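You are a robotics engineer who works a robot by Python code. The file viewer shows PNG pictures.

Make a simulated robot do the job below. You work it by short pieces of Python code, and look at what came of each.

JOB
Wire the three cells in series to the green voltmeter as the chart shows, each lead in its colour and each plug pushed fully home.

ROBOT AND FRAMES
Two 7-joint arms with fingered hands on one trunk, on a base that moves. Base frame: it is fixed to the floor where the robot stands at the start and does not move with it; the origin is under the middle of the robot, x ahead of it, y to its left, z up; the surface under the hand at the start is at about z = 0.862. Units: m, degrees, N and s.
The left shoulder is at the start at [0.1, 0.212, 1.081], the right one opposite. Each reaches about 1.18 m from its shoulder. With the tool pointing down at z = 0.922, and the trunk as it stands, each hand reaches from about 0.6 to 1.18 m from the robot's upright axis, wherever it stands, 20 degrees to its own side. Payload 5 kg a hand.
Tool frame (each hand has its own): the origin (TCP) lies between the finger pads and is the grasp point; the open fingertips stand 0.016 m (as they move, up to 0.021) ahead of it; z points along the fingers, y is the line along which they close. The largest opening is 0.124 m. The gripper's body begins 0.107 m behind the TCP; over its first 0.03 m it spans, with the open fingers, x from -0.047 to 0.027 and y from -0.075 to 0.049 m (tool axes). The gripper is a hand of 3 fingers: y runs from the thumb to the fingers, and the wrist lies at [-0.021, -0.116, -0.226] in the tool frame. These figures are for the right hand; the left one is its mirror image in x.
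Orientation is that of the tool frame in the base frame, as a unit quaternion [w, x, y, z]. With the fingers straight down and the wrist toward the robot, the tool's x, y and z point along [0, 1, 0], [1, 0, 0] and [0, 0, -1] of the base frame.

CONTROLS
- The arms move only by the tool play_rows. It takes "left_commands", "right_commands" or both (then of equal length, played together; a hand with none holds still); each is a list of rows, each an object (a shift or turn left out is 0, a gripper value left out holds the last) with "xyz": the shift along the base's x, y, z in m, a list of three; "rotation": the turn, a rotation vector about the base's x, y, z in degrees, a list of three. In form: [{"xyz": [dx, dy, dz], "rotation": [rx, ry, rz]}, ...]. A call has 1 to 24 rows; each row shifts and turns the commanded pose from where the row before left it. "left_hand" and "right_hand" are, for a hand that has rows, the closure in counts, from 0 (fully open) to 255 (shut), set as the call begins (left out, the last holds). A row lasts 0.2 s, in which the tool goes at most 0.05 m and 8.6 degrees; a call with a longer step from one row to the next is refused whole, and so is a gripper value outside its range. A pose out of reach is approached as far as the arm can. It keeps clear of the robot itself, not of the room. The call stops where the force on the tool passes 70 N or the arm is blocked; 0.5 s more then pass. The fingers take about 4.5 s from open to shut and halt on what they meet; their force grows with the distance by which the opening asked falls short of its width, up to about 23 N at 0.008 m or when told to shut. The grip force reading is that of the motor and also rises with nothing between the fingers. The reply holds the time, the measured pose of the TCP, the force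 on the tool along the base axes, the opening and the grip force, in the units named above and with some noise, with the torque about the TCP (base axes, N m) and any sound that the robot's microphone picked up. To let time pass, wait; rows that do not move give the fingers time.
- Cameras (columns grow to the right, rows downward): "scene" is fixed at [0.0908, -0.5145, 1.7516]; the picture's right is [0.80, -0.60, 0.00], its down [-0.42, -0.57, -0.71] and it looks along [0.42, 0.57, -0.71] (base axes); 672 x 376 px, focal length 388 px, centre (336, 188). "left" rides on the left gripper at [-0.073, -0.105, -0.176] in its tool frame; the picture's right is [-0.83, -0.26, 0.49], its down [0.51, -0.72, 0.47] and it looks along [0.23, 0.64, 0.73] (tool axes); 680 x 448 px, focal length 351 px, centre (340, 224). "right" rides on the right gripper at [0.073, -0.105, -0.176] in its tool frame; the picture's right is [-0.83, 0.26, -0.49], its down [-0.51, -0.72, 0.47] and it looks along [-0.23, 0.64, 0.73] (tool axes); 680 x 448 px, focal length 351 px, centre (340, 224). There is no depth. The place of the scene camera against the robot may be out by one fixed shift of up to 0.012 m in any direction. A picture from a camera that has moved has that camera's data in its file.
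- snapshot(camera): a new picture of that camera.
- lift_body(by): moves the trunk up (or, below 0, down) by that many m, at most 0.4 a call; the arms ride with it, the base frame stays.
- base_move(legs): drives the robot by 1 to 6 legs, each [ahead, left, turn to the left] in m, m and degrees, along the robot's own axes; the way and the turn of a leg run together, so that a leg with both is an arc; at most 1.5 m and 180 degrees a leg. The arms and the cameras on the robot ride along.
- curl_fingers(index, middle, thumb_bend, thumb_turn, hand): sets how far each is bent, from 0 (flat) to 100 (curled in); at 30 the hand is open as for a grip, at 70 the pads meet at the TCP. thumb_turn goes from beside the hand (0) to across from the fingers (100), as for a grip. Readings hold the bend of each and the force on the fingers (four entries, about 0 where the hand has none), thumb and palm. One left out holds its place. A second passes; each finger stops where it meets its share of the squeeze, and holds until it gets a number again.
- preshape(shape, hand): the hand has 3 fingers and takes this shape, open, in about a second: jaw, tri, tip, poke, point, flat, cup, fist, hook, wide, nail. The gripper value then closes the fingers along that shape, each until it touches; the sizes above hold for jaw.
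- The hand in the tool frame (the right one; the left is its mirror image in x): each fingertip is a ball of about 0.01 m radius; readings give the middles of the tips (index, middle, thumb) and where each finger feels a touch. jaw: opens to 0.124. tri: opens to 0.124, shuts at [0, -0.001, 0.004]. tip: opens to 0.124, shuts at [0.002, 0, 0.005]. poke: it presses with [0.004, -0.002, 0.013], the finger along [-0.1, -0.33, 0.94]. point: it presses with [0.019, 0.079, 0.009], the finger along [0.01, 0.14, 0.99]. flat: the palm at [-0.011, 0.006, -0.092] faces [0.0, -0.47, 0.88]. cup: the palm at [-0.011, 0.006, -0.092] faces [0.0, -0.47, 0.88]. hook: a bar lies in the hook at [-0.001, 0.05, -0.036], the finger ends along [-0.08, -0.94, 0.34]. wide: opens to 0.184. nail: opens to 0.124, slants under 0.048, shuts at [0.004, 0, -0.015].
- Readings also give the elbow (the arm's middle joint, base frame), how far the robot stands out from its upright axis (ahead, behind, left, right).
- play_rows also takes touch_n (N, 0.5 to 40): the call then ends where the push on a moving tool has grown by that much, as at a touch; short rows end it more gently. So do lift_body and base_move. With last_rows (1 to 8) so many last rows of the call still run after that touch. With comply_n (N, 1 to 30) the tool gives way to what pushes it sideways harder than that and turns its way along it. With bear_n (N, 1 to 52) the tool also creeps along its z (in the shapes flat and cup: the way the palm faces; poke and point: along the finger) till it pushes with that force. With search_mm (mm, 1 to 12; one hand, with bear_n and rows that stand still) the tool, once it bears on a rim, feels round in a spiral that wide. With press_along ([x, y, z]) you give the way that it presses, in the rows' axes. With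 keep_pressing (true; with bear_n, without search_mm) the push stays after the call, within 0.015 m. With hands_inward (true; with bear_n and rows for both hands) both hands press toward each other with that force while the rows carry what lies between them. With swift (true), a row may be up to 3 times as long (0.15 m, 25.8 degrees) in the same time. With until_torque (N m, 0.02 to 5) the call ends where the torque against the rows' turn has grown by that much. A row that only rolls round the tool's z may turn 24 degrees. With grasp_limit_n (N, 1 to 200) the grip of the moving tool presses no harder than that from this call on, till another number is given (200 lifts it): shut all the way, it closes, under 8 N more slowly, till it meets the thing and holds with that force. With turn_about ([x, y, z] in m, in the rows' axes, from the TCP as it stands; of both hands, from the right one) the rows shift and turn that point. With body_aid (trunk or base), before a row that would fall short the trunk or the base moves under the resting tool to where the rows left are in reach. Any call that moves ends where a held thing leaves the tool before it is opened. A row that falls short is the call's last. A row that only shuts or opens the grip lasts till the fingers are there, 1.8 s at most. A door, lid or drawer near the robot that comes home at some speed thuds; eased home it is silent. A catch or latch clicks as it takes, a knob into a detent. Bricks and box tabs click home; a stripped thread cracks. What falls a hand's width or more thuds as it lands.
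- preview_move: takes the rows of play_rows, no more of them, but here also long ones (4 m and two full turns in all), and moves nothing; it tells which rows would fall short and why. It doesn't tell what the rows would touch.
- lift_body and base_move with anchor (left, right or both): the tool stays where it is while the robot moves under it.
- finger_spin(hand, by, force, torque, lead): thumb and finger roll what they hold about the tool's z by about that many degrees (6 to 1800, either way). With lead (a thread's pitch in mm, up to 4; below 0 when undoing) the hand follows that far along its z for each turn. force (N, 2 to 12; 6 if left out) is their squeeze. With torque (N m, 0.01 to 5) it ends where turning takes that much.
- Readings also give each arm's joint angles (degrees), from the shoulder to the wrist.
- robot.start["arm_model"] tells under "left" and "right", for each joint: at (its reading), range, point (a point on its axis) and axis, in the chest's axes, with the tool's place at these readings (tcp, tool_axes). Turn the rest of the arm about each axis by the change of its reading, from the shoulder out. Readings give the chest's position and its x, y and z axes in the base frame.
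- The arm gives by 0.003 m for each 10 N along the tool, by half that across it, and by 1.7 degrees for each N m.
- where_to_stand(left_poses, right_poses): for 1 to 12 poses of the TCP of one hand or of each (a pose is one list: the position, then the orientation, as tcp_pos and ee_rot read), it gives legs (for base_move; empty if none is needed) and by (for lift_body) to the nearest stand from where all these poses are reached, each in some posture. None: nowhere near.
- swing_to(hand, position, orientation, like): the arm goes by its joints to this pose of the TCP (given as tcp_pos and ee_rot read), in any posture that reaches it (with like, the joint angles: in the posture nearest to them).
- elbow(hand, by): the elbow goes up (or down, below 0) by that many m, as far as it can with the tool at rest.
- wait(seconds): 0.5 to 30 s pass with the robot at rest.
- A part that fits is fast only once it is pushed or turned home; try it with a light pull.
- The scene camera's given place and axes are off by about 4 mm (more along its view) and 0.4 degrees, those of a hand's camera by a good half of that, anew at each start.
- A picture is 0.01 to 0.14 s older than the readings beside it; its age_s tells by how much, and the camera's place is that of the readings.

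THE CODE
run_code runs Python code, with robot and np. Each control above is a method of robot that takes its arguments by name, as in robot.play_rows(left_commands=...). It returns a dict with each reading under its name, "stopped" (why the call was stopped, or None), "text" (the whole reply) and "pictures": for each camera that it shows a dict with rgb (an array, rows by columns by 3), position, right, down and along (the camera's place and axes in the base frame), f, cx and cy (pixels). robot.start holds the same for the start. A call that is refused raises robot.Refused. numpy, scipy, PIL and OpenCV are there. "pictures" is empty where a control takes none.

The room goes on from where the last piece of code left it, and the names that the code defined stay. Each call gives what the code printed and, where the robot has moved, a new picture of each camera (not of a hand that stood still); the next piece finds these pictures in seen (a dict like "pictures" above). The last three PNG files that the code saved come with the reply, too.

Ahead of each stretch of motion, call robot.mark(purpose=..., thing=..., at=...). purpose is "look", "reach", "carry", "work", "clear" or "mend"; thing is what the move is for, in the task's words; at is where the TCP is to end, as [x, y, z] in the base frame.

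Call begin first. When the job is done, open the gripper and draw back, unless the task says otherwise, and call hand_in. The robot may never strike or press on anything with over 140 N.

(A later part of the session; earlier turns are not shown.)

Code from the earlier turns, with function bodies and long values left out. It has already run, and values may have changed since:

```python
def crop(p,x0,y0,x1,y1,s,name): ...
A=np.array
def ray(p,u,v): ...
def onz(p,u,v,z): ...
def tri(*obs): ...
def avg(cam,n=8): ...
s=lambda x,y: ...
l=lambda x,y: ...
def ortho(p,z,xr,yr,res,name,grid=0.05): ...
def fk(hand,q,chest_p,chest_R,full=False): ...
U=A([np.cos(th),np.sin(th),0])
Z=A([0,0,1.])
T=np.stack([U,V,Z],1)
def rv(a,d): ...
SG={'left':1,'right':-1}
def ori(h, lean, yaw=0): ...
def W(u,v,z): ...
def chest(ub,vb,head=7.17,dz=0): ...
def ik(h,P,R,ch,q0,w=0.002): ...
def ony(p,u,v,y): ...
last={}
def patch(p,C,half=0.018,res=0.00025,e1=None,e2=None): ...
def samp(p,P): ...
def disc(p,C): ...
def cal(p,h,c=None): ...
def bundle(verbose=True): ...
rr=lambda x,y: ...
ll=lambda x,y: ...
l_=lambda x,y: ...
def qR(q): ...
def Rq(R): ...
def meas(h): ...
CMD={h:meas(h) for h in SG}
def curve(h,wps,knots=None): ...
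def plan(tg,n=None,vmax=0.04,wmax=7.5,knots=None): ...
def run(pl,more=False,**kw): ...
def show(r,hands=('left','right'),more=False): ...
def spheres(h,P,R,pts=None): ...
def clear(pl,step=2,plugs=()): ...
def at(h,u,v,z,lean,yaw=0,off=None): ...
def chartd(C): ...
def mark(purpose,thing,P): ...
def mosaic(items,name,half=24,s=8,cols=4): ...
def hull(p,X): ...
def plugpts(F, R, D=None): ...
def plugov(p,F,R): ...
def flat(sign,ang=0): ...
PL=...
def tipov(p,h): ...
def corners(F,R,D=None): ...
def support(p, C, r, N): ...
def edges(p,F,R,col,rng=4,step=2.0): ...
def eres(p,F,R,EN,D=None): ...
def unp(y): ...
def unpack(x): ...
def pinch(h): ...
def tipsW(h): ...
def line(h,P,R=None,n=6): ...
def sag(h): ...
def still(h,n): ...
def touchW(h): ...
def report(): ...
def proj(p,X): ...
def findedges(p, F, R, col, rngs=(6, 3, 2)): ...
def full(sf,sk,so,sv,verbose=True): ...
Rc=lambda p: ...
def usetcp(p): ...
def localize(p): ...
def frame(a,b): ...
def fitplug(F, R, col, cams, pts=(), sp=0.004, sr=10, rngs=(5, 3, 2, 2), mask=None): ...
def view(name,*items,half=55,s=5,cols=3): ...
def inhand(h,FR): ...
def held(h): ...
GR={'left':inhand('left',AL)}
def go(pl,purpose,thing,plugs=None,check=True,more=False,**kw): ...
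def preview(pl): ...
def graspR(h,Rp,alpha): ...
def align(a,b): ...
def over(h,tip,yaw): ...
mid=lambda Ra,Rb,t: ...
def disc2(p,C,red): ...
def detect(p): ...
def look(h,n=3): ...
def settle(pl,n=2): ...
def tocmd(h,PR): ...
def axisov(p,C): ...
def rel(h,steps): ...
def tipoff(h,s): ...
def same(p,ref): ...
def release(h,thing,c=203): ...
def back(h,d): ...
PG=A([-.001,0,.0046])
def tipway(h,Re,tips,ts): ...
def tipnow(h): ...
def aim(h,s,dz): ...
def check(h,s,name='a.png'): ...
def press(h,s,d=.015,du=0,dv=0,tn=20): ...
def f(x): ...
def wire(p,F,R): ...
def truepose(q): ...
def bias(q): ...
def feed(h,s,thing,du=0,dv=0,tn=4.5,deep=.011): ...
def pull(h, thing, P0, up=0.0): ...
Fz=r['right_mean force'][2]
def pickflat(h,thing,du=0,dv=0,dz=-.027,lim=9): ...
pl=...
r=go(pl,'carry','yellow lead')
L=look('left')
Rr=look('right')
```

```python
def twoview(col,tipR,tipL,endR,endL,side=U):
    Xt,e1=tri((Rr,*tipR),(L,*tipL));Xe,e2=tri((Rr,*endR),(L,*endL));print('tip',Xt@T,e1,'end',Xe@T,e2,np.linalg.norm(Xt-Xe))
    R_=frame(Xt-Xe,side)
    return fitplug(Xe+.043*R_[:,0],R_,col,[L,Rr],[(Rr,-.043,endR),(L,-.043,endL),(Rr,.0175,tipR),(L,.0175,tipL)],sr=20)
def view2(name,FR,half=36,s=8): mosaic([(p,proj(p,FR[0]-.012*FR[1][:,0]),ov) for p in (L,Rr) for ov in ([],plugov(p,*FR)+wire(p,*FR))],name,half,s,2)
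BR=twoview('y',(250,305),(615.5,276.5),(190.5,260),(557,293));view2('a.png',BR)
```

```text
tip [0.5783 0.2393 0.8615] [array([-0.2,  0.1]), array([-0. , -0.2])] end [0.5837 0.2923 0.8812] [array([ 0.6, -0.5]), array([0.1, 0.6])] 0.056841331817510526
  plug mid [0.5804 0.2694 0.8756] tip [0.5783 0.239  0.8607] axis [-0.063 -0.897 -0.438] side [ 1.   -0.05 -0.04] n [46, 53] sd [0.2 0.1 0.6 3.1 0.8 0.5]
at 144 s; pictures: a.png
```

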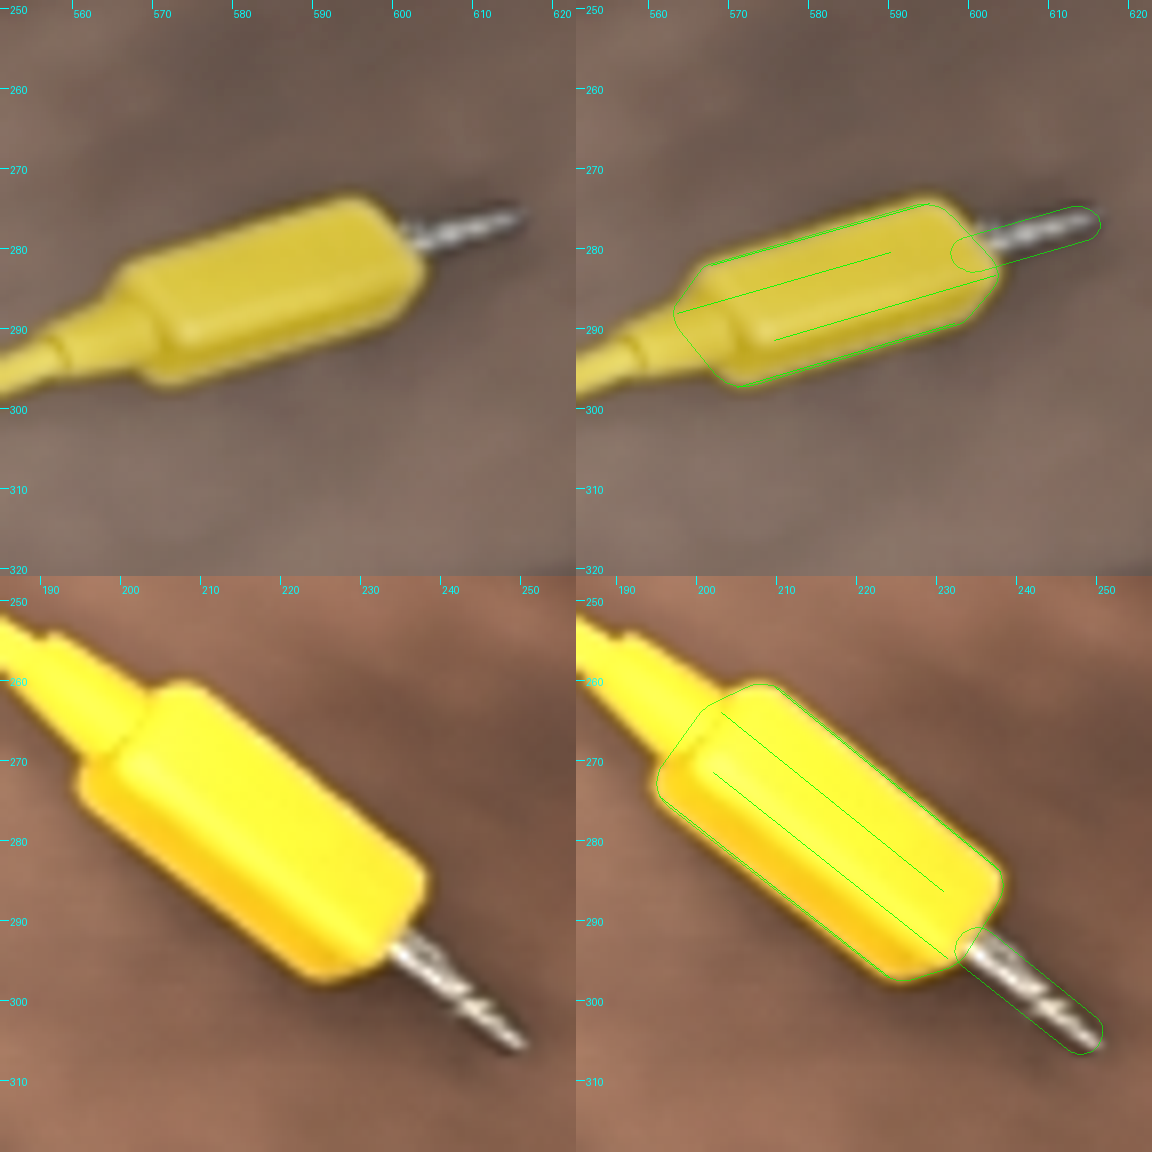

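```python
def grasp_pose(h,FR,alpha,cam,s=.020):
    R=graspR(h,FR[1],alpha);pg=A([-SG[h]*.001,0,.004]);return FR[0]-s*FR[1][:,0]-R@pg-sag(h)-bias(cam),R
def centred(h,cam,FR):
    P,R=truepose(cam);t=A(last[h+'_fingertips']);print('  tips in plug frame mm',(((P+t[[0,2]]@R.T)-FR[0])@FR[1]*1e3).round(1).tolist())
P,R=grasp_pose('right',BR,58,Rr);P=P+.0007*Z
pl=settle(plan({'right':[(P+W(0,-.012,.025),mid(CMD['right'][1],R,.9)),(P,R)]},vmax=.014,wmax=5))
r=go(pl,'reach','yellow lead')
if r:
    L=look('left');Rr=look('right');BR=fitplug(*BR,'y',[L,Rr],sp=.001,sr=3);centred('right',Rr,BR);view2('a.png',BR)
```

```text
clr hh 0.063 th2 cam 10
  clr ('right', 'table') 0.003 idx 14
  q {'right': [128.0, 21.0, -89.0, 92.0, 57.0, -86.0, 71.0]}
15 rows; ['every row is in reach']
t 147.2 stopped: None
  right uvz [0.5797 0.2737 0.8823] F [-0.7  0.4  0.3] w 0.0251 gf 0.0 ff [0.1, 0.1, 0.0, 0.1, 0.1, 0.0] q [130.  21. -90.  93.  58. -85.  72.]
  * left_mean force [-0.05, -0.06, 0.21]
  * left_touch [[-0.0024, 0.0072, 0.0051], None, [-0.0016, -0.0047, 0.005]]
  * right_mean force [0.21, -0.01, -0.05]
  * right joints allow a turn about the tool's z of [60.0, -160.0]
  err right [-1.9 -1.2  1.5] [ 0.06 -0.07 -0.  ]
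  loc left ['c1-', 'c3-', 'c3+', 'm+', 'm-'] [-0.6  0.5  1.1  0.3  0.8  0.5] res [ 0.2 -0.1 -0.2  0.1 -0.1  0.1 -0.1  0.   0.2 -0. ]
  loc right ['c3+'] [-0.3  0.2  0.1 -0.1 -0.2 -0.1] res [-0.  0.]
  plug mid [0.5806 0.2704 0.8723] tip [0.5836 0.2422 0.8535] axis [ 0.087 -0.828 -0.554] side [1.   0.08 0.04] n [0, 42] sd [0.9 0.8 1.6 2.5 1.1 1.2]
  tips in plug frame mm [[-18.6, 21.4, 0.4], [-25.4, -21.5, 3.6]]
at 147 s; pictures: scene, right, a.png
```

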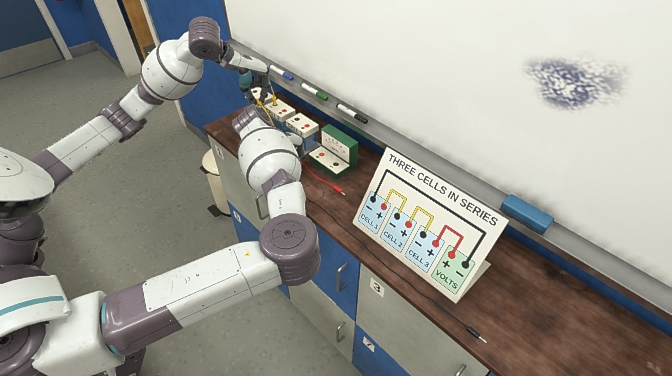

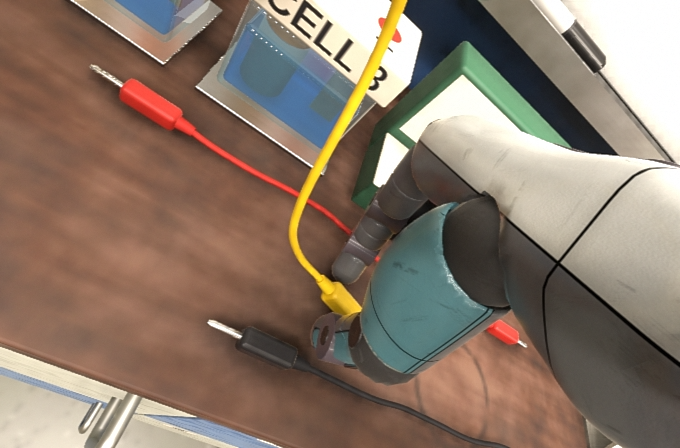

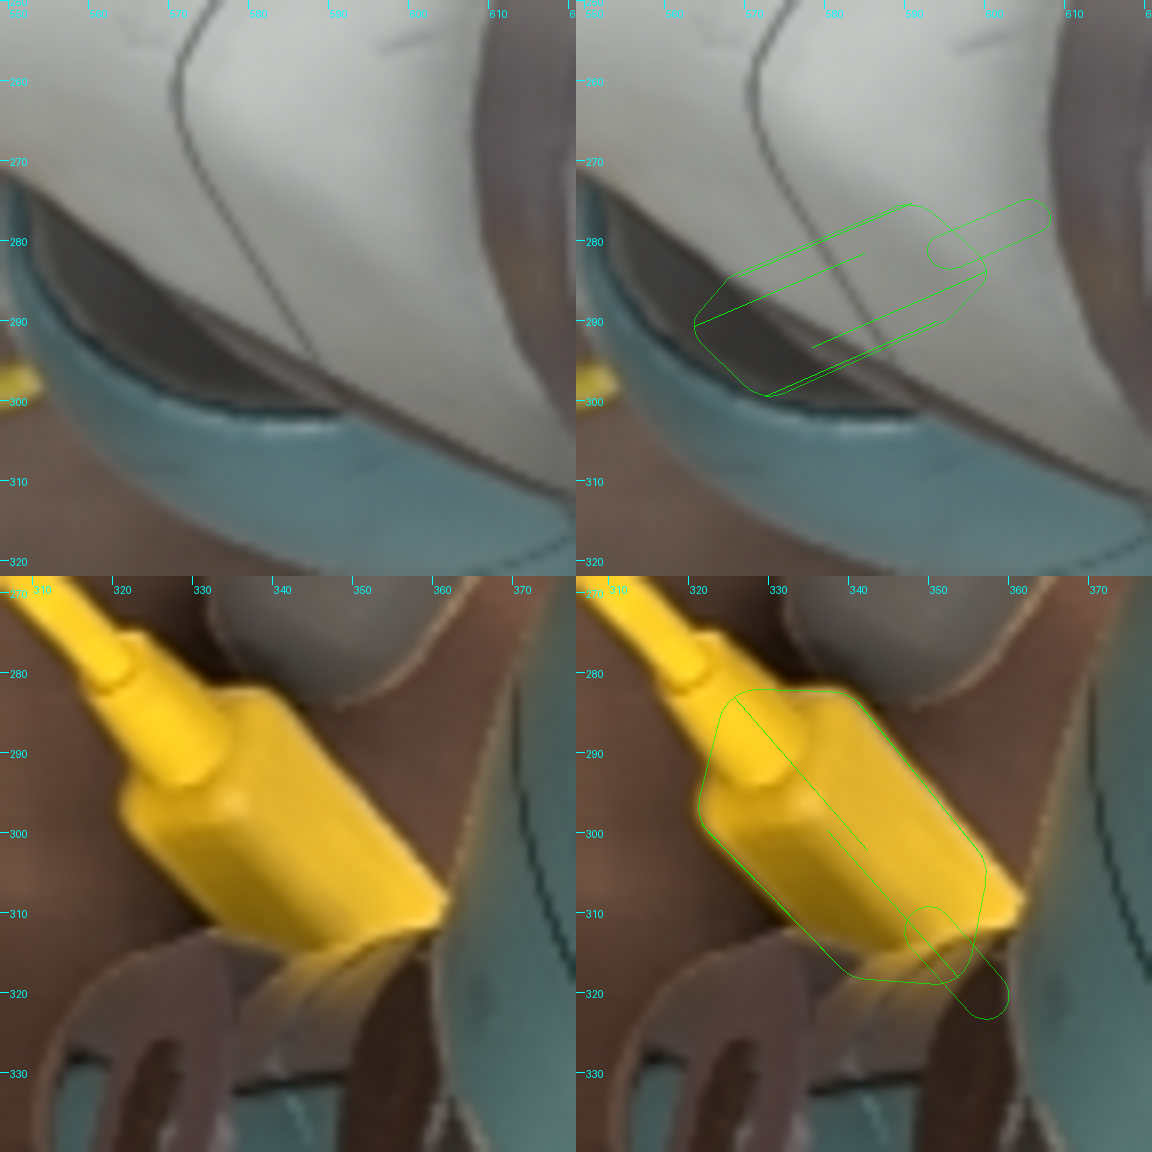

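```python
a=W(-.063,-.897,-.438);BR=(W(.5804,.2694,.876)+.016*a,frame(a,W(1,-.05,-.04)));centred('right',Rr,BR)
r=run(settle({'right':rel('right',[(0,-.0005,-.001)])},2),True,right_hand=255);print(tipsW('right'),touchW('right'))
GR['right']=inhand('right',BR)
Rr=look('right');view('a.png',(Rr,BR),half=40,s=8)
```

```text
tips in plug frame mm [[-21.0, 21.1, -2.7], [-20.8, -22.4, 0.7]]
t 148.3 stopped: None
  right uvz [0.5804 0.2721 0.8819] F [0.6 0.5 0.2] w 0.0087 gf 20.0 ff [1.4, 0.1, 0.0, 0.0, 1.5, 0.1] q [130.  21. -90.  92.  58. -85.  71.]
    bend [65.0, 93.0, 67.0, 100.0] tips [[0.0035, 0.015, 0.0046], [-0.0131, -0.0043, -0.0559], [0.0, -0.0148, 0.0032]]
  * left_mean force [0.05, 0.11, -0.06]
  * left_touch [[-0.0022, 0.0074, 0.0055], None, [-0.0008, -0.0056, 0.0049]]
  * right_mean force [0.22, 0.07, -0.1]
  * right_touch [[0.0026, 0.0059, 0.0048], None, [0.0003, -0.0062, 0.0036]]
  * right joints allow a turn about the tool's z of [60.0, -160.0]
  err right [-1.2 -2.3  2.1] [ 0.06 -0.07 -0.  ]
[[0.5953 0.2744 0.8764]
 [0.5781 0.2649 0.939 ]
 [0.5655 0.2725 0.8793]] [array([0.5862, 0.2739, 0.8766]), None, array([0.5741, 0.2723, 0.8785])]
  loc right ['c3+'] [-0.9  0.4  0.3 -0.2 -0.4 -0.2] res [-0.  0.]
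at 149 s; pictures: scene, right, a.png
```

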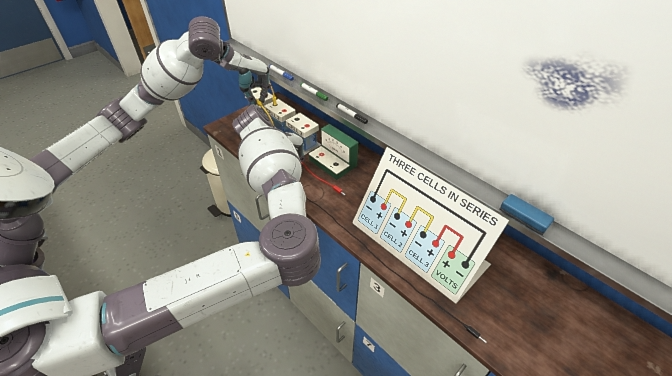

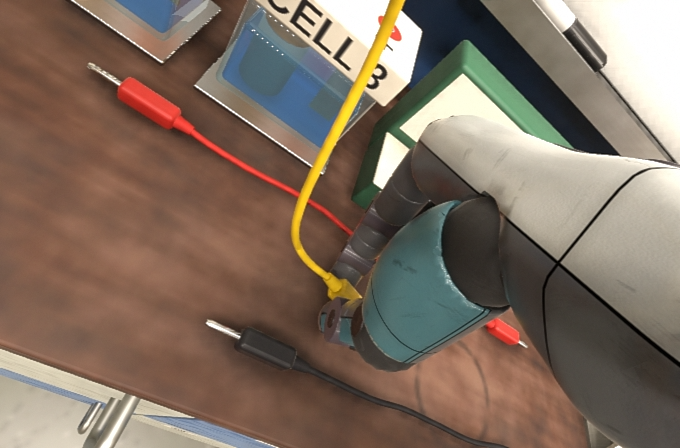

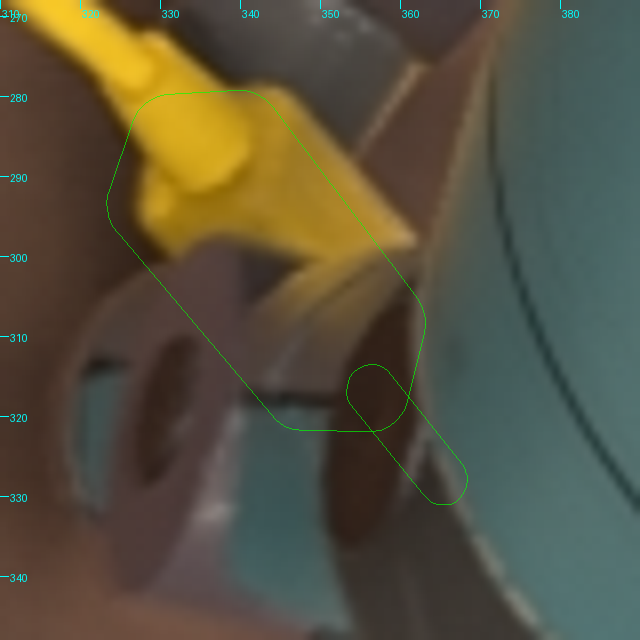

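```python
Re=ori('left',40,-3.5);t0_=tipnow('left');print(t0_@T)
pl=settle(plan({'left':tipway('left',Re,[W(.588,.56,.985),W(.585,.555,.8645)],[.45,1]),'right':[at('right',.585,.31,.97,10,0),at('right',.59,.387,1.036,28,0)]},vmax=.018,knots={'left':[.5,1],'right':[.5,1]}))
r=go(pl,'carry','yellow lead',more=True)
if r: L=look('left');Rr=look('right');view('a.png',(L,held('left')),(Rr,held('left')),(L,held('right')),(Rr,held('right')),half=40,s=7,cols=2)
```

```text
[0.592  0.4605 1.0605]
  clr ('right', 'table') 0.002 idx 0
  clr hh 0.066 th cam 0
  clr ('left', 'table') 0.021 th 24
  clr ('left', 'cells') 0.038 palm 22
  q {'left': [87.0, 59.0, -37.0, 94.0, 89.0, -58.0, 32.0], 'right': [124.0, 20.0, -69.0, 91.0, 62.0, -74.0, 77.0]}
24 rows; ['every row is in reach']
t 154.0 stopped: None
  left uvz [0.584  0.536  0.8945] F [ 0.   0.4 -0.2] w 0.0083 gf 8.7 ff [7.3, 0.0, 0.0, 0.0, 7.3, 0.1] q [ 77.  48. -17.  94.  78. -72.  31.]
    bend [66.0, 100.0, 68.0, 100.0] tips [[-0.0022, 0.0144, 0.0049], [0.0119, -0.0034, -0.0704], [0.0005, -0.0139, 0.0042]]
  right uvz [0.5886 0.3819 1.0406] F [-0.7 -1.5 -0.3] w 0.0102 gf 23.1 ff [20.2, 0.0, 0.1, 0.0, 20.3, 0.0] q [129.  22. -75.  91.  66. -69.  79.]
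    bend [68.0, 100.0, 67.0, 100.0] tips [[0.0029, 0.0126, 0.0043], [-0.013, -0.003, -0.0709], [-0.0003, -0.0133, 0.0033]]
  * left_mean force [0.06, -0.38, 0.04]
  * left_touch [[-0.002, 0.0074, 0.0049], None, [-0.0009, -0.004, 0.0052]]
  * right_mean force [-0.03, 0.17, -0.59]
  * right_touch [[0.0032, 0.0073, 0.0039], None, [0.0015, -0.005, 0.0034]]
  * left joints allow a turn about the tool's z of [120.0, -180.0]
  * right joints allow a turn about the tool's z of [130.0, -160.0]
  err left [-0.6 -0.2 -2.1] [ 0.47  0.05 -0.08]
  err right [-1.4 -2.7  0.2] [0.14 0.06 0.28]
  loc left ['c1-', 'c1+', 'c2-', 'c2+', 'c3-', 'c3+', 'm+', 'm-'] [-1.5  1.1  0.9 -0.5  0.6 -0.4] res [ 0.2 -0.1 -0.1  0.1 -0.2  0.2 -0.1 -0.1  0.  -0.1  0.2 -0.  -0.1  0.   0.1  0. ]
  loc right ['c1-', 'c1+', 'c2+'] [-0.9  0.1 -0.2 -0.2 -0.8 -1. ] res [-0.1  0.1  0.   0.1 -0.  -0.2]
at 154 s; pictures: scene, right, left, a.png
```

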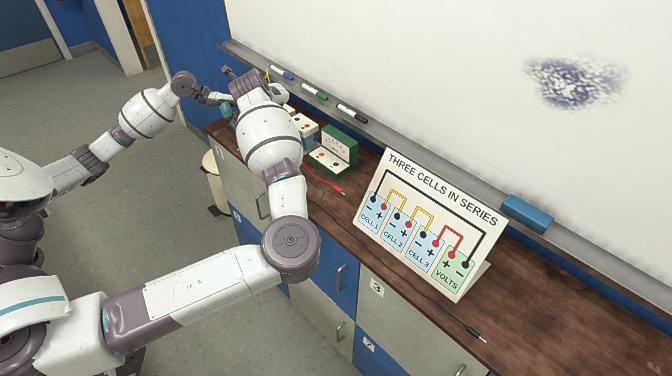

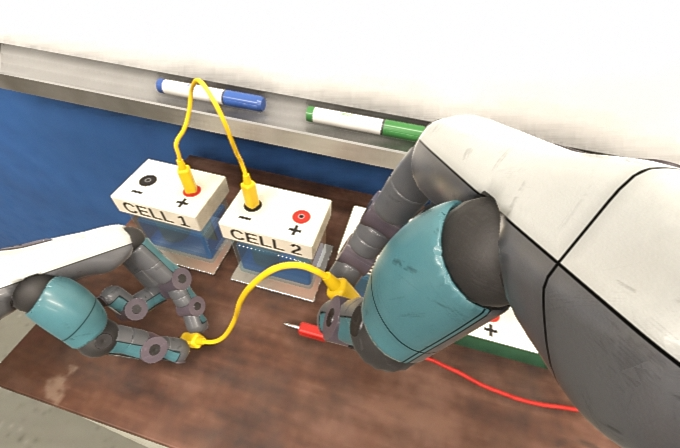

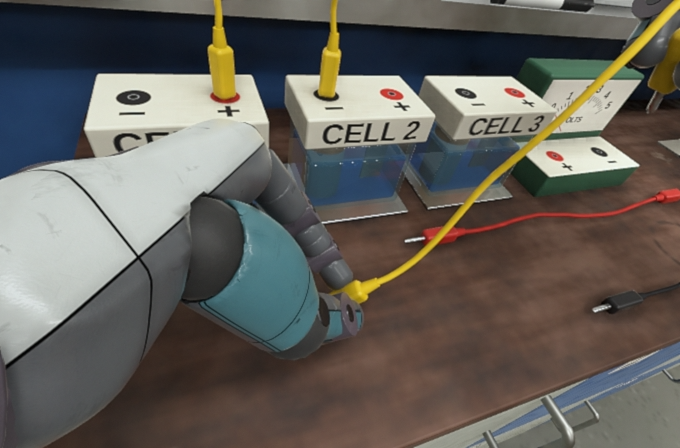

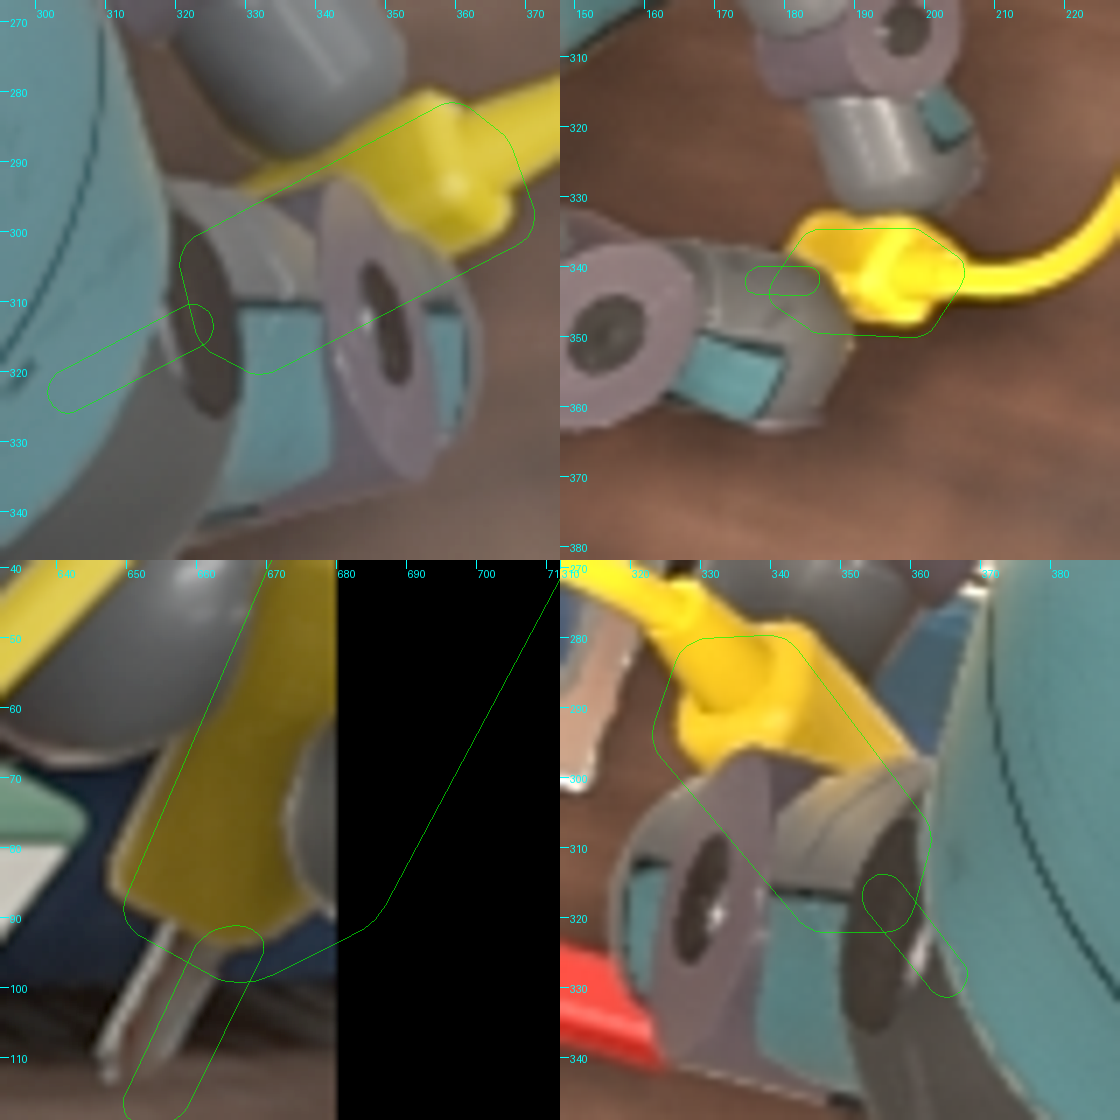

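```python
BL=held('left')
mark('reach','yellow lead',meas('left')[0]);r=run({'left':still('left',2)},left_hand=200,grasp_limit_n=200)
L=look('left');Rr=look('right')
BL2=fitplug(*BL,'y',[L,Rr],sp=.004,sr=12,rngs=(7,5,3,2));view2('a.png',BL2)
```

```text
t 156.0 stopped: None
  left uvz [0.584  0.5361 0.8944] F [ 0.9 -0.  -0.6] w 0.0255 gf 0.2 ff [0.0, 0.0, 0.1, 0.0, 0.0, 0.0] q [ 77.  48. -17.  94.  78. -72.  31.]
  * left_mean force [0.18, 0.06, -0.13]
  * right_mean force [-0.25, -0.13, -0.21]
  * right_touch [[0.0024, 0.0071, 0.004], None, [0.0008, -0.0045, 0.0035]]
  * left joints allow a turn about the tool's z of [120.0, -180.0]
  err left [-0.6 -0.1 -2.2] [ 0.47  0.05 -0.08]
  loc left ['c1-', 'c1+', 'c2-', 'c2+', 'c3-', 'c3+', 'm+', 'm-'] [-1.4  1.   0.9 -0.5  0.6 -0.3] res [ 0.2 -0.1 -0.1  0.1 -0.2  0.2 -0.1 -0.1  0.  -0.1  0.1 -0.1 -0.1  0.   0.1  0. ]
  loc right ['c1-', 'c1+', 'c2+'] [-0.8  0.1 -0.3 -0.2 -0.8 -1. ] res [-0.1  0.1  0.   0.2  0.  -0.2]
  plug mid [0.5852 0.5293 0.888 ] tip [0.5912 0.549  0.861 ] axis [ 0.175  0.579 -0.796] side [0.64 0.55 0.54] n [59, 25] sd [0.3 0.2 0.5 3.7 1.6 1.1]
at 156 s; pictures: scene, left, a.png
```

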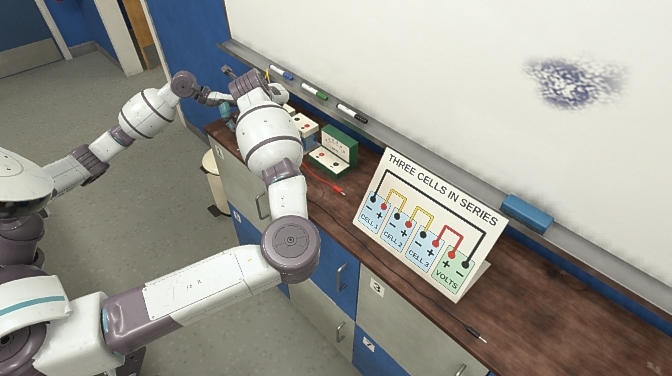

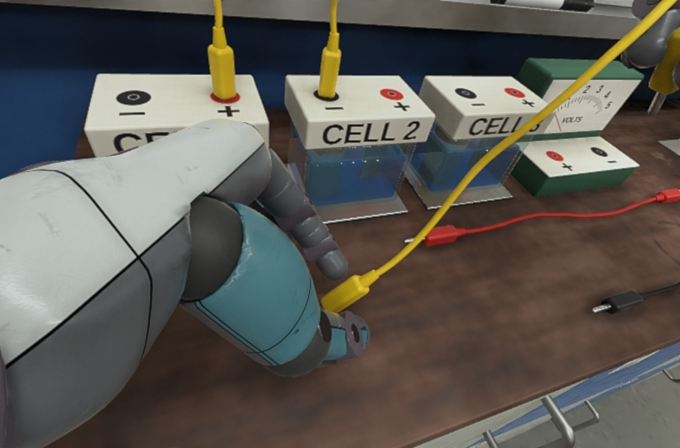

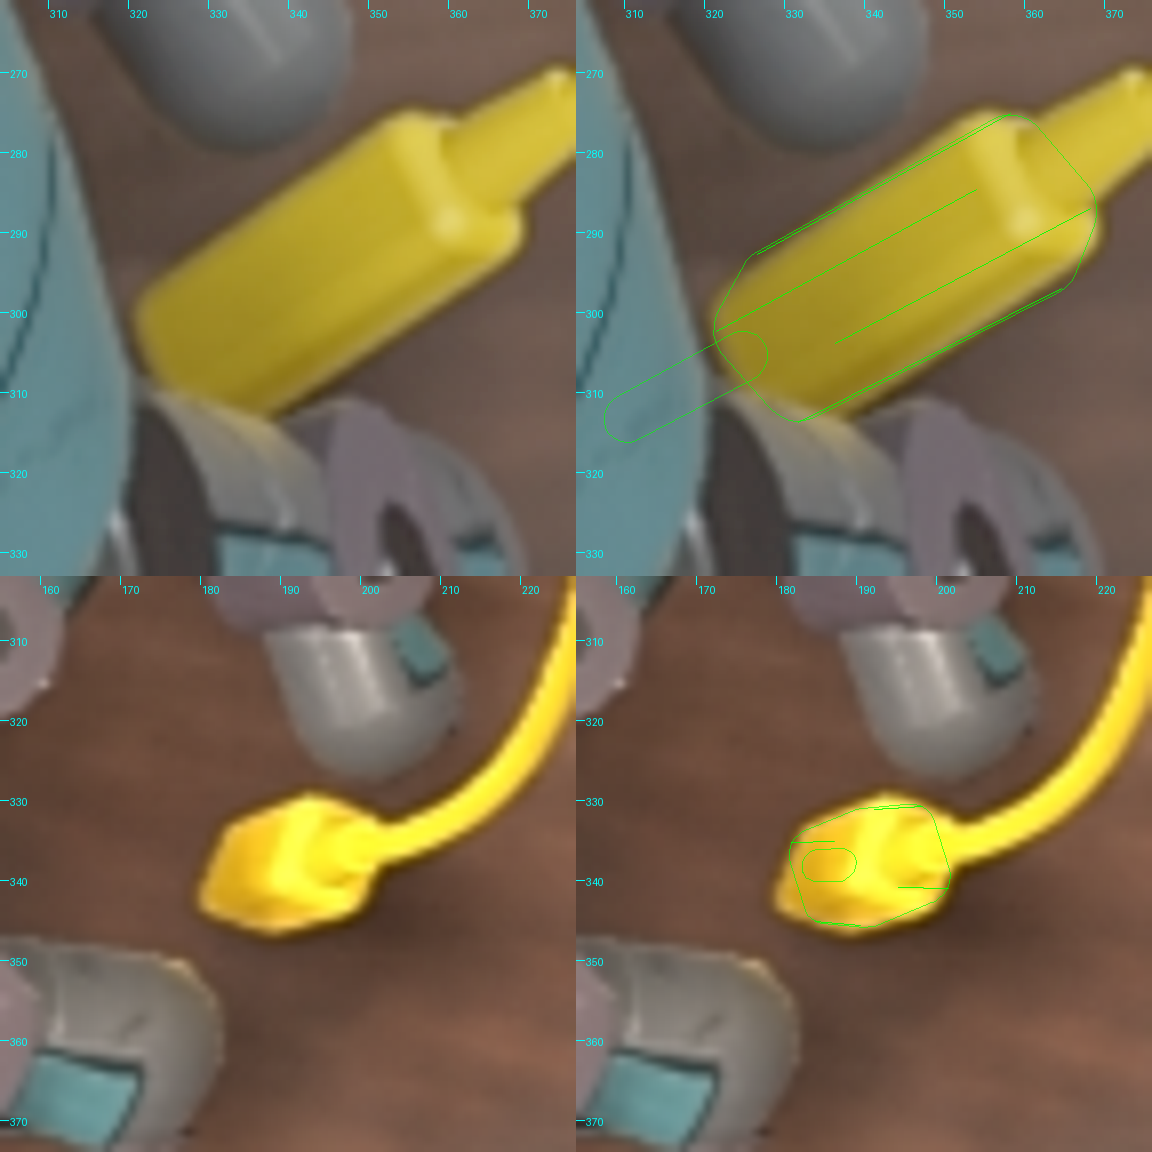

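```python
def multifit(F,R,col,cams,pts=(),rolls=(-30,-10,10,30),**kw):
    best=None
    for ro in rolls:
        o=fitplug(F,rv(R[:,0],ro)@R,col,cams,pts,**kw)
        e=np.concatenate([eres(p,*o,edges(p,*o,col,2)) for p in cams]);sc_=np.exp(-(e/.5)**2).sum();print('    score',round(sc_,1))
        if best is None or sc_>best[0]: best=(sc_,o)
    return best[1]
BL=multifit(*BL,'y',[L,Rr],[(L,-.043,(376,273.5)),(Rr,-.043,(201,336)),(L,0,(328,308)),(Rr,0,(186,340))],sp=.004,sr=10);view2('a.png',BL);centred('left',L,BL)
```

```text
plug mid [0.5852 0.5293 0.8876] tip [0.587  0.5501 0.8608] axis [ 0.054  0.613 -0.789] side [0.98 0.13 0.17] n [59, 28] sd [0.2 0.1 0.3 2.5 0.8 0.7]
    score 71.9
  plug mid [0.5852 0.5293 0.8876] tip [0.587  0.5502 0.8608] axis [ 0.052  0.613 -0.788] side [0.98 0.12 0.15] n [60, 28] sd [0.2 0.1 0.3 2.4 0.7 0.7]
    score 73.2
  plug mid [0.5852 0.5293 0.8876] tip [0.587  0.5502 0.8609] axis [ 0.053  0.615 -0.786] side [0.98 0.11 0.15] n [59, 28] sd [0.2 0.1 0.3 2.2 0.7 0.5]
    score 73.7
  plug mid [0.5854 0.529  0.8875] tip [0.5871 0.5497 0.8606] axis [ 0.048  0.608 -0.793] side [ 0.82 -0.47 -0.31] n [59, 25] sd [0.4 0.2 0.9 3.  0.7 1.4]
    score 32.7
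  tips in plug frame mm [[-15.6, 21.8, 0.9], [-14.8, -23.5, -11.1]]
at 156 s; pictures: a.png
```

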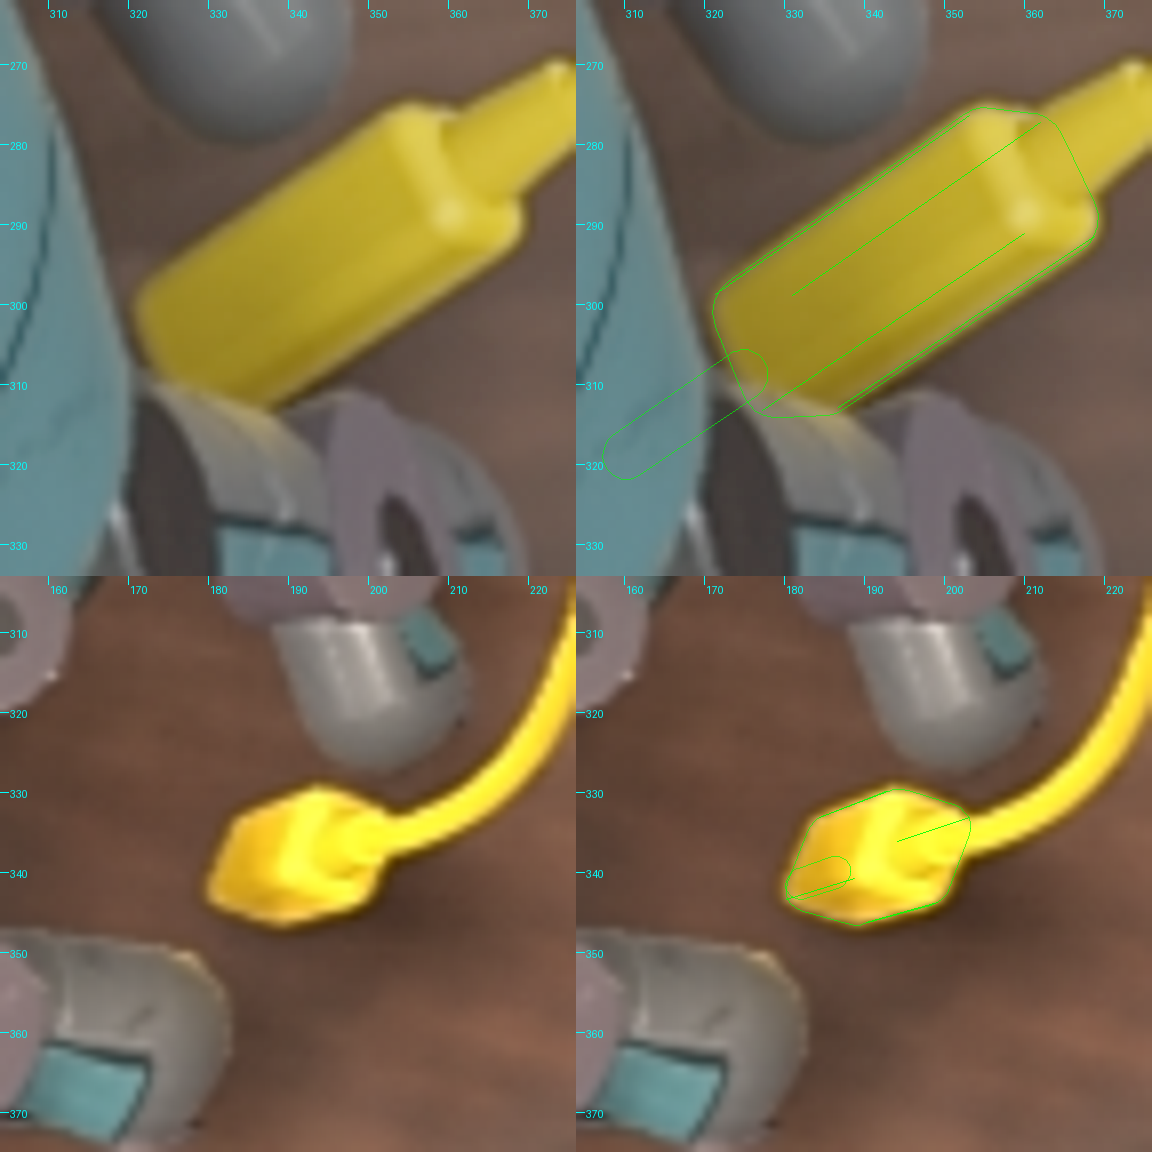

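```python
P,R=grasp_pose('left',BL,58,L)
r=go(settle(plan({'left':[(P,R)]},wmax=7)),'reach','yellow lead')
L=look('left');Rr=look('right');BL=fitplug(*BL,'y',[L,Rr],sp=.002,sr=3);centred('left',L,BL);view2('a.png',BL)
Pt,Rt=truepose(L);o=(Pt+Rt@pinch('left')-BL[0])@BL[1];print(o)
if abs(o[2])<.002:
    GR['left']=inhand('left',BL);r=run({'left':still('left',3)},True,left_hand=255)
```

```text
clr ('left', 'table') 0.018 th 6
  clr ('left', 'cells') 0.038 palm 0
  clr hh 0.134 cam th2 7
  q {'left': [98.0, 64.0, -54.0, 107.0, 59.0, -59.0, 57.0]}
7 rows; ['every row is in reach']
t 157.5 stopped: None
  left uvz [0.5836 0.5281 0.8938] F [-0.1  0.8  0.1] w 0.0255 gf 0.0 ff [0.0, 0.0, 0.1, 0.1, 0.0, 0.0] q [ 79.  51. -24. 108.  51. -73.  46.]
  * left_mean force [-0.29, 0.49, 0.5]
  * right_mean force [0.12, -0.24, -0.02]
  * right_touch [[0.0028, 0.007, 0.004], None, [0.0014, -0.0051, 0.0036]]
  * left joints allow a turn about the tool's z of [200.0, -130.0]
  err left [-0.9  0.1 -4.1] [0.17 0.12 0.24]
  loc left ['c2-', 'c2+', 'c3-', 'c3+', 'm+'] [-0.6  0.9 -0.3 -0.3 -0.4  0.2] res [ 0.   0.2 -0.1 -0.1 -0.  -0.1  0.1 -0.1 -0.1  0.1]
  loc right ['c1-', 'c1+', 'c2+'] [-0.8  0.1 -0.3 -0.2 -0.8 -1. ] res [-0.1  0.1  0.   0.1  0.  -0.2]
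  plug mid [0.585  0.5288 0.8876] tip [0.5876 0.5492 0.8606] axis [ 0.077  0.601 -0.795] side [0.98 0.1  0.17] n [48, 27] sd [0.3 0.3 0.6 2.1 1.3 0.9]
  tips in plug frame mm [[-19.3, 21.5, 1.5], [-19.4, -25.3, -0.3]]
[-0.0193 -0.0011  0.0006]
t 159.4 stopped: None
  left uvz [0.5836 0.5282 0.894 ] F [-0.2  0.1  0.6] w 0.0039 gf 23.0 ff [23.4, 0.0, 0.1, 0.0, 23.3, 0.0] q [ 79.  51. -24. 108.  51. -73.  46.]
    bend [71.0, 99.0, 70.0, 100.0] tips [[-0.0037, 0.0074, 0.004], [0.0121, -0.0046, -0.0681], [0.0109, -0.0043, -0.0005]]
  * left_mean force [0.25, -0.14, 0.04]
  * left_touch [[0.0009, 0.0053, 0.0049], None, [0.008, -0.0027, 0.001]]
  * right_mean force [0.14, -0.13, -0.03]
  * right_touch [[0.0038, 0.0066, 0.0042], None, [0.001, -0.0055, 0.0026]]
  * left joints allow a turn about the tool's z of [200.0, -130.0]
  err left [-0.9  0.2 -3.9] [0.09 0.2  0.22]
at 160 s; pictures: scene, left, a.png
```

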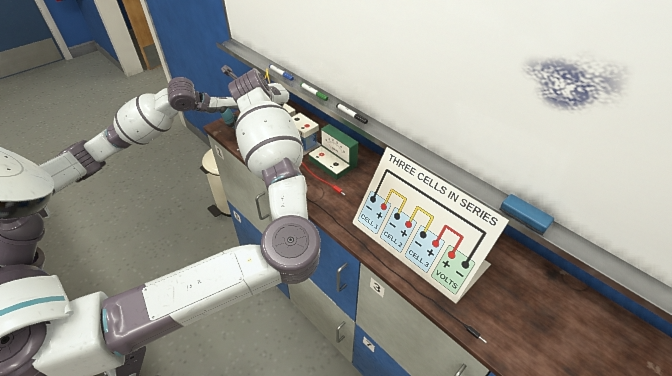

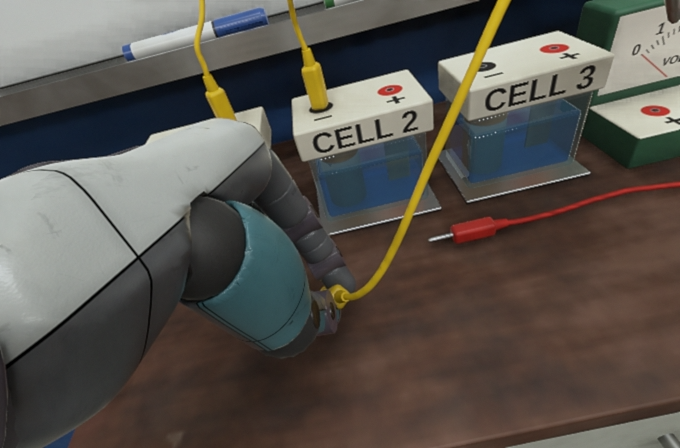

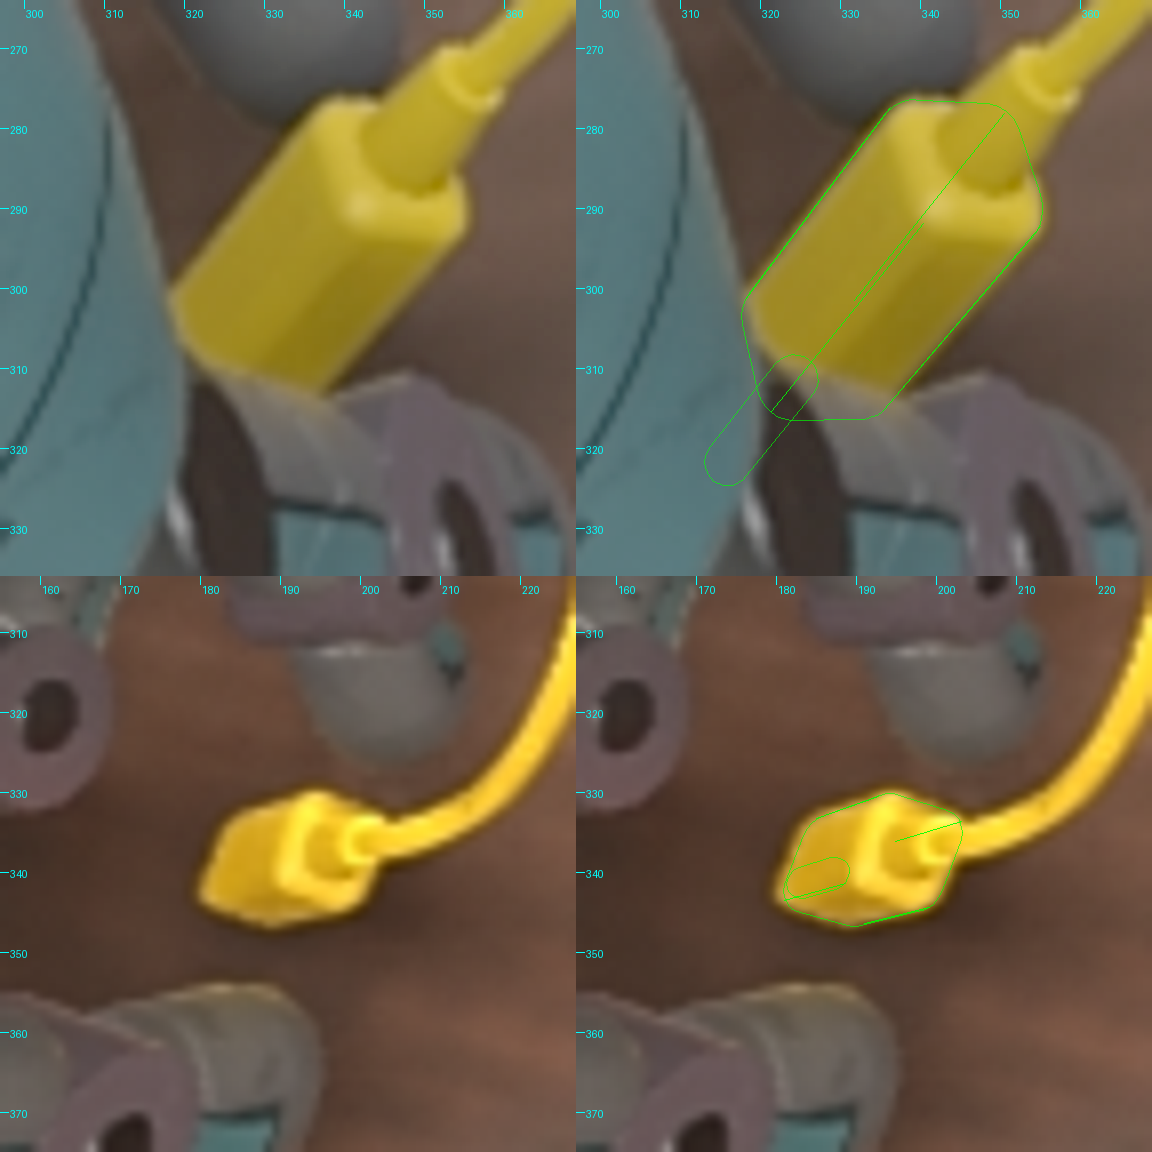

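```python
L=look('left');Rr=look('right');sc=avg('scene',4)
mosaic([(L,(335,300),[]),(Rr,(190,338),[]),(sc,proj(sc,BL[0]),[])],'a.png',40,7,3);print(tipsW('left'),touchW('left'))
```

```text
loc left ['c2-', 'c2+', 'c3+', 'm+'] [-0.5  0.9 -0.3 -0.3 -0.4  0.3] res [ 0.   0.1 -0.1 -0.1  0.1 -0.  -0.1  0.1]
  loc right ['c1-', 'c1+', 'c2+'] [-0.9  0.1 -0.3 -0.2 -0.8 -1. ] res [-0.1  0.1  0.   0.1  0.  -0.2]
[[0.5918 0.5242 0.8927]
 [0.5661 0.5617 0.9521]
 [0.5787 0.5381 0.89  ]] [array([0.5896, 0.528 , 0.8899]), None, array([0.5807, 0.535 , 0.8899])]
at 161 s; pictures: a.png
```

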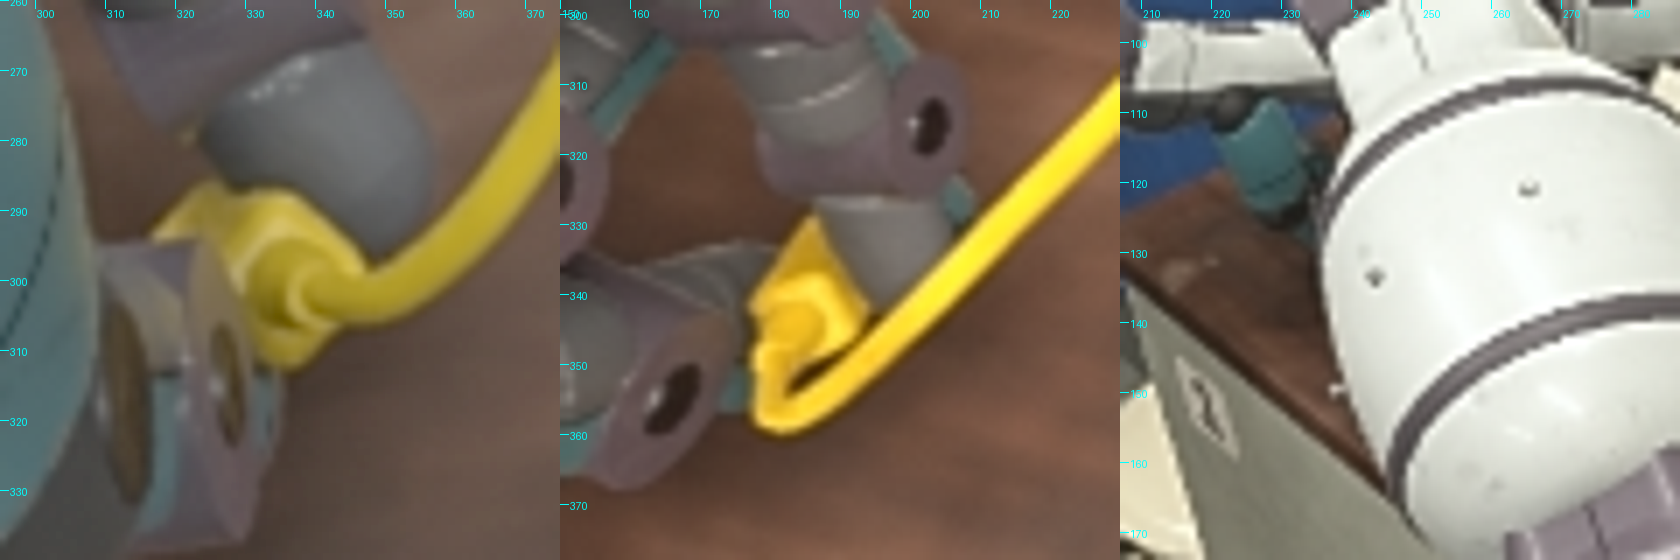

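```python
mark('mend','yellow lead',meas('left')[0])
r=run({'left':still('left',5)},True,grasp_limit_n=8)
L=look('left');Rr=look('right')
mosaic([(L,(335,300),[]),(Rr,(190,338),[])],'a.png',40,7,3);print(tipsW('left'),touchW('left'))
```

```text
t 162.1 stopped: None
  left uvz [0.5836 0.528  0.8943] F [ 0.8 -0.6  0.6] w 0.006 gf 7.9 ff [9.4, 0.0, 0.0, 0.0, 9.1, 0.1] q [ 79.  51. -24. 108.  51. -73.  46.]
    bend [70.0, 100.0, 69.0, 100.0] tips [[-0.0026, 0.0097, 0.0038], [0.0116, -0.0032, -0.0704], [0.013, -0.0131, 0.0019]]
  * left_mean force [0.27, -0.16, 0.23]
  * left_touch [[-0.001, 0.0046, 0.0036], None, [0.008, -0.0056, 0.0021]]
  * right_mean force [0.1, -0.04, -0.35]
  * right_touch [[0.0028, 0.0079, 0.0037], None, [0.0012, -0.0052, 0.003]]
  * left joints allow a turn about the tool's z of [200.0, -130.0]
  err left [-0.9  0.  -3.6] [0.17 0.12 0.24]
  loc left ['c2-', 'c2+', 'c3-', 'c3+', 'm+'] [-0.9  0.9 -0.2 -0.4  0.1  0.2] res [ 0.1  0.1 -0.1 -0.1 -0.4  0.   0.2 -0.1  0.   0.1]
  loc right ['c1-', 'c1+', 'c2+'] [-0.8  0.1 -0.3 -0.2 -0.8 -1. ] res [-0.1  0.1  0.   0.1  0.  -0.2]
[[0.5939 0.5254 0.8932]
 [0.567  0.5619 0.955 ]
 [0.5703 0.538  0.8861]] [array([0.5888, 0.5264, 0.892 ]), None, array([0.578 , 0.5341, 0.8887])]
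at 163 s; pictures: scene, a.png
```

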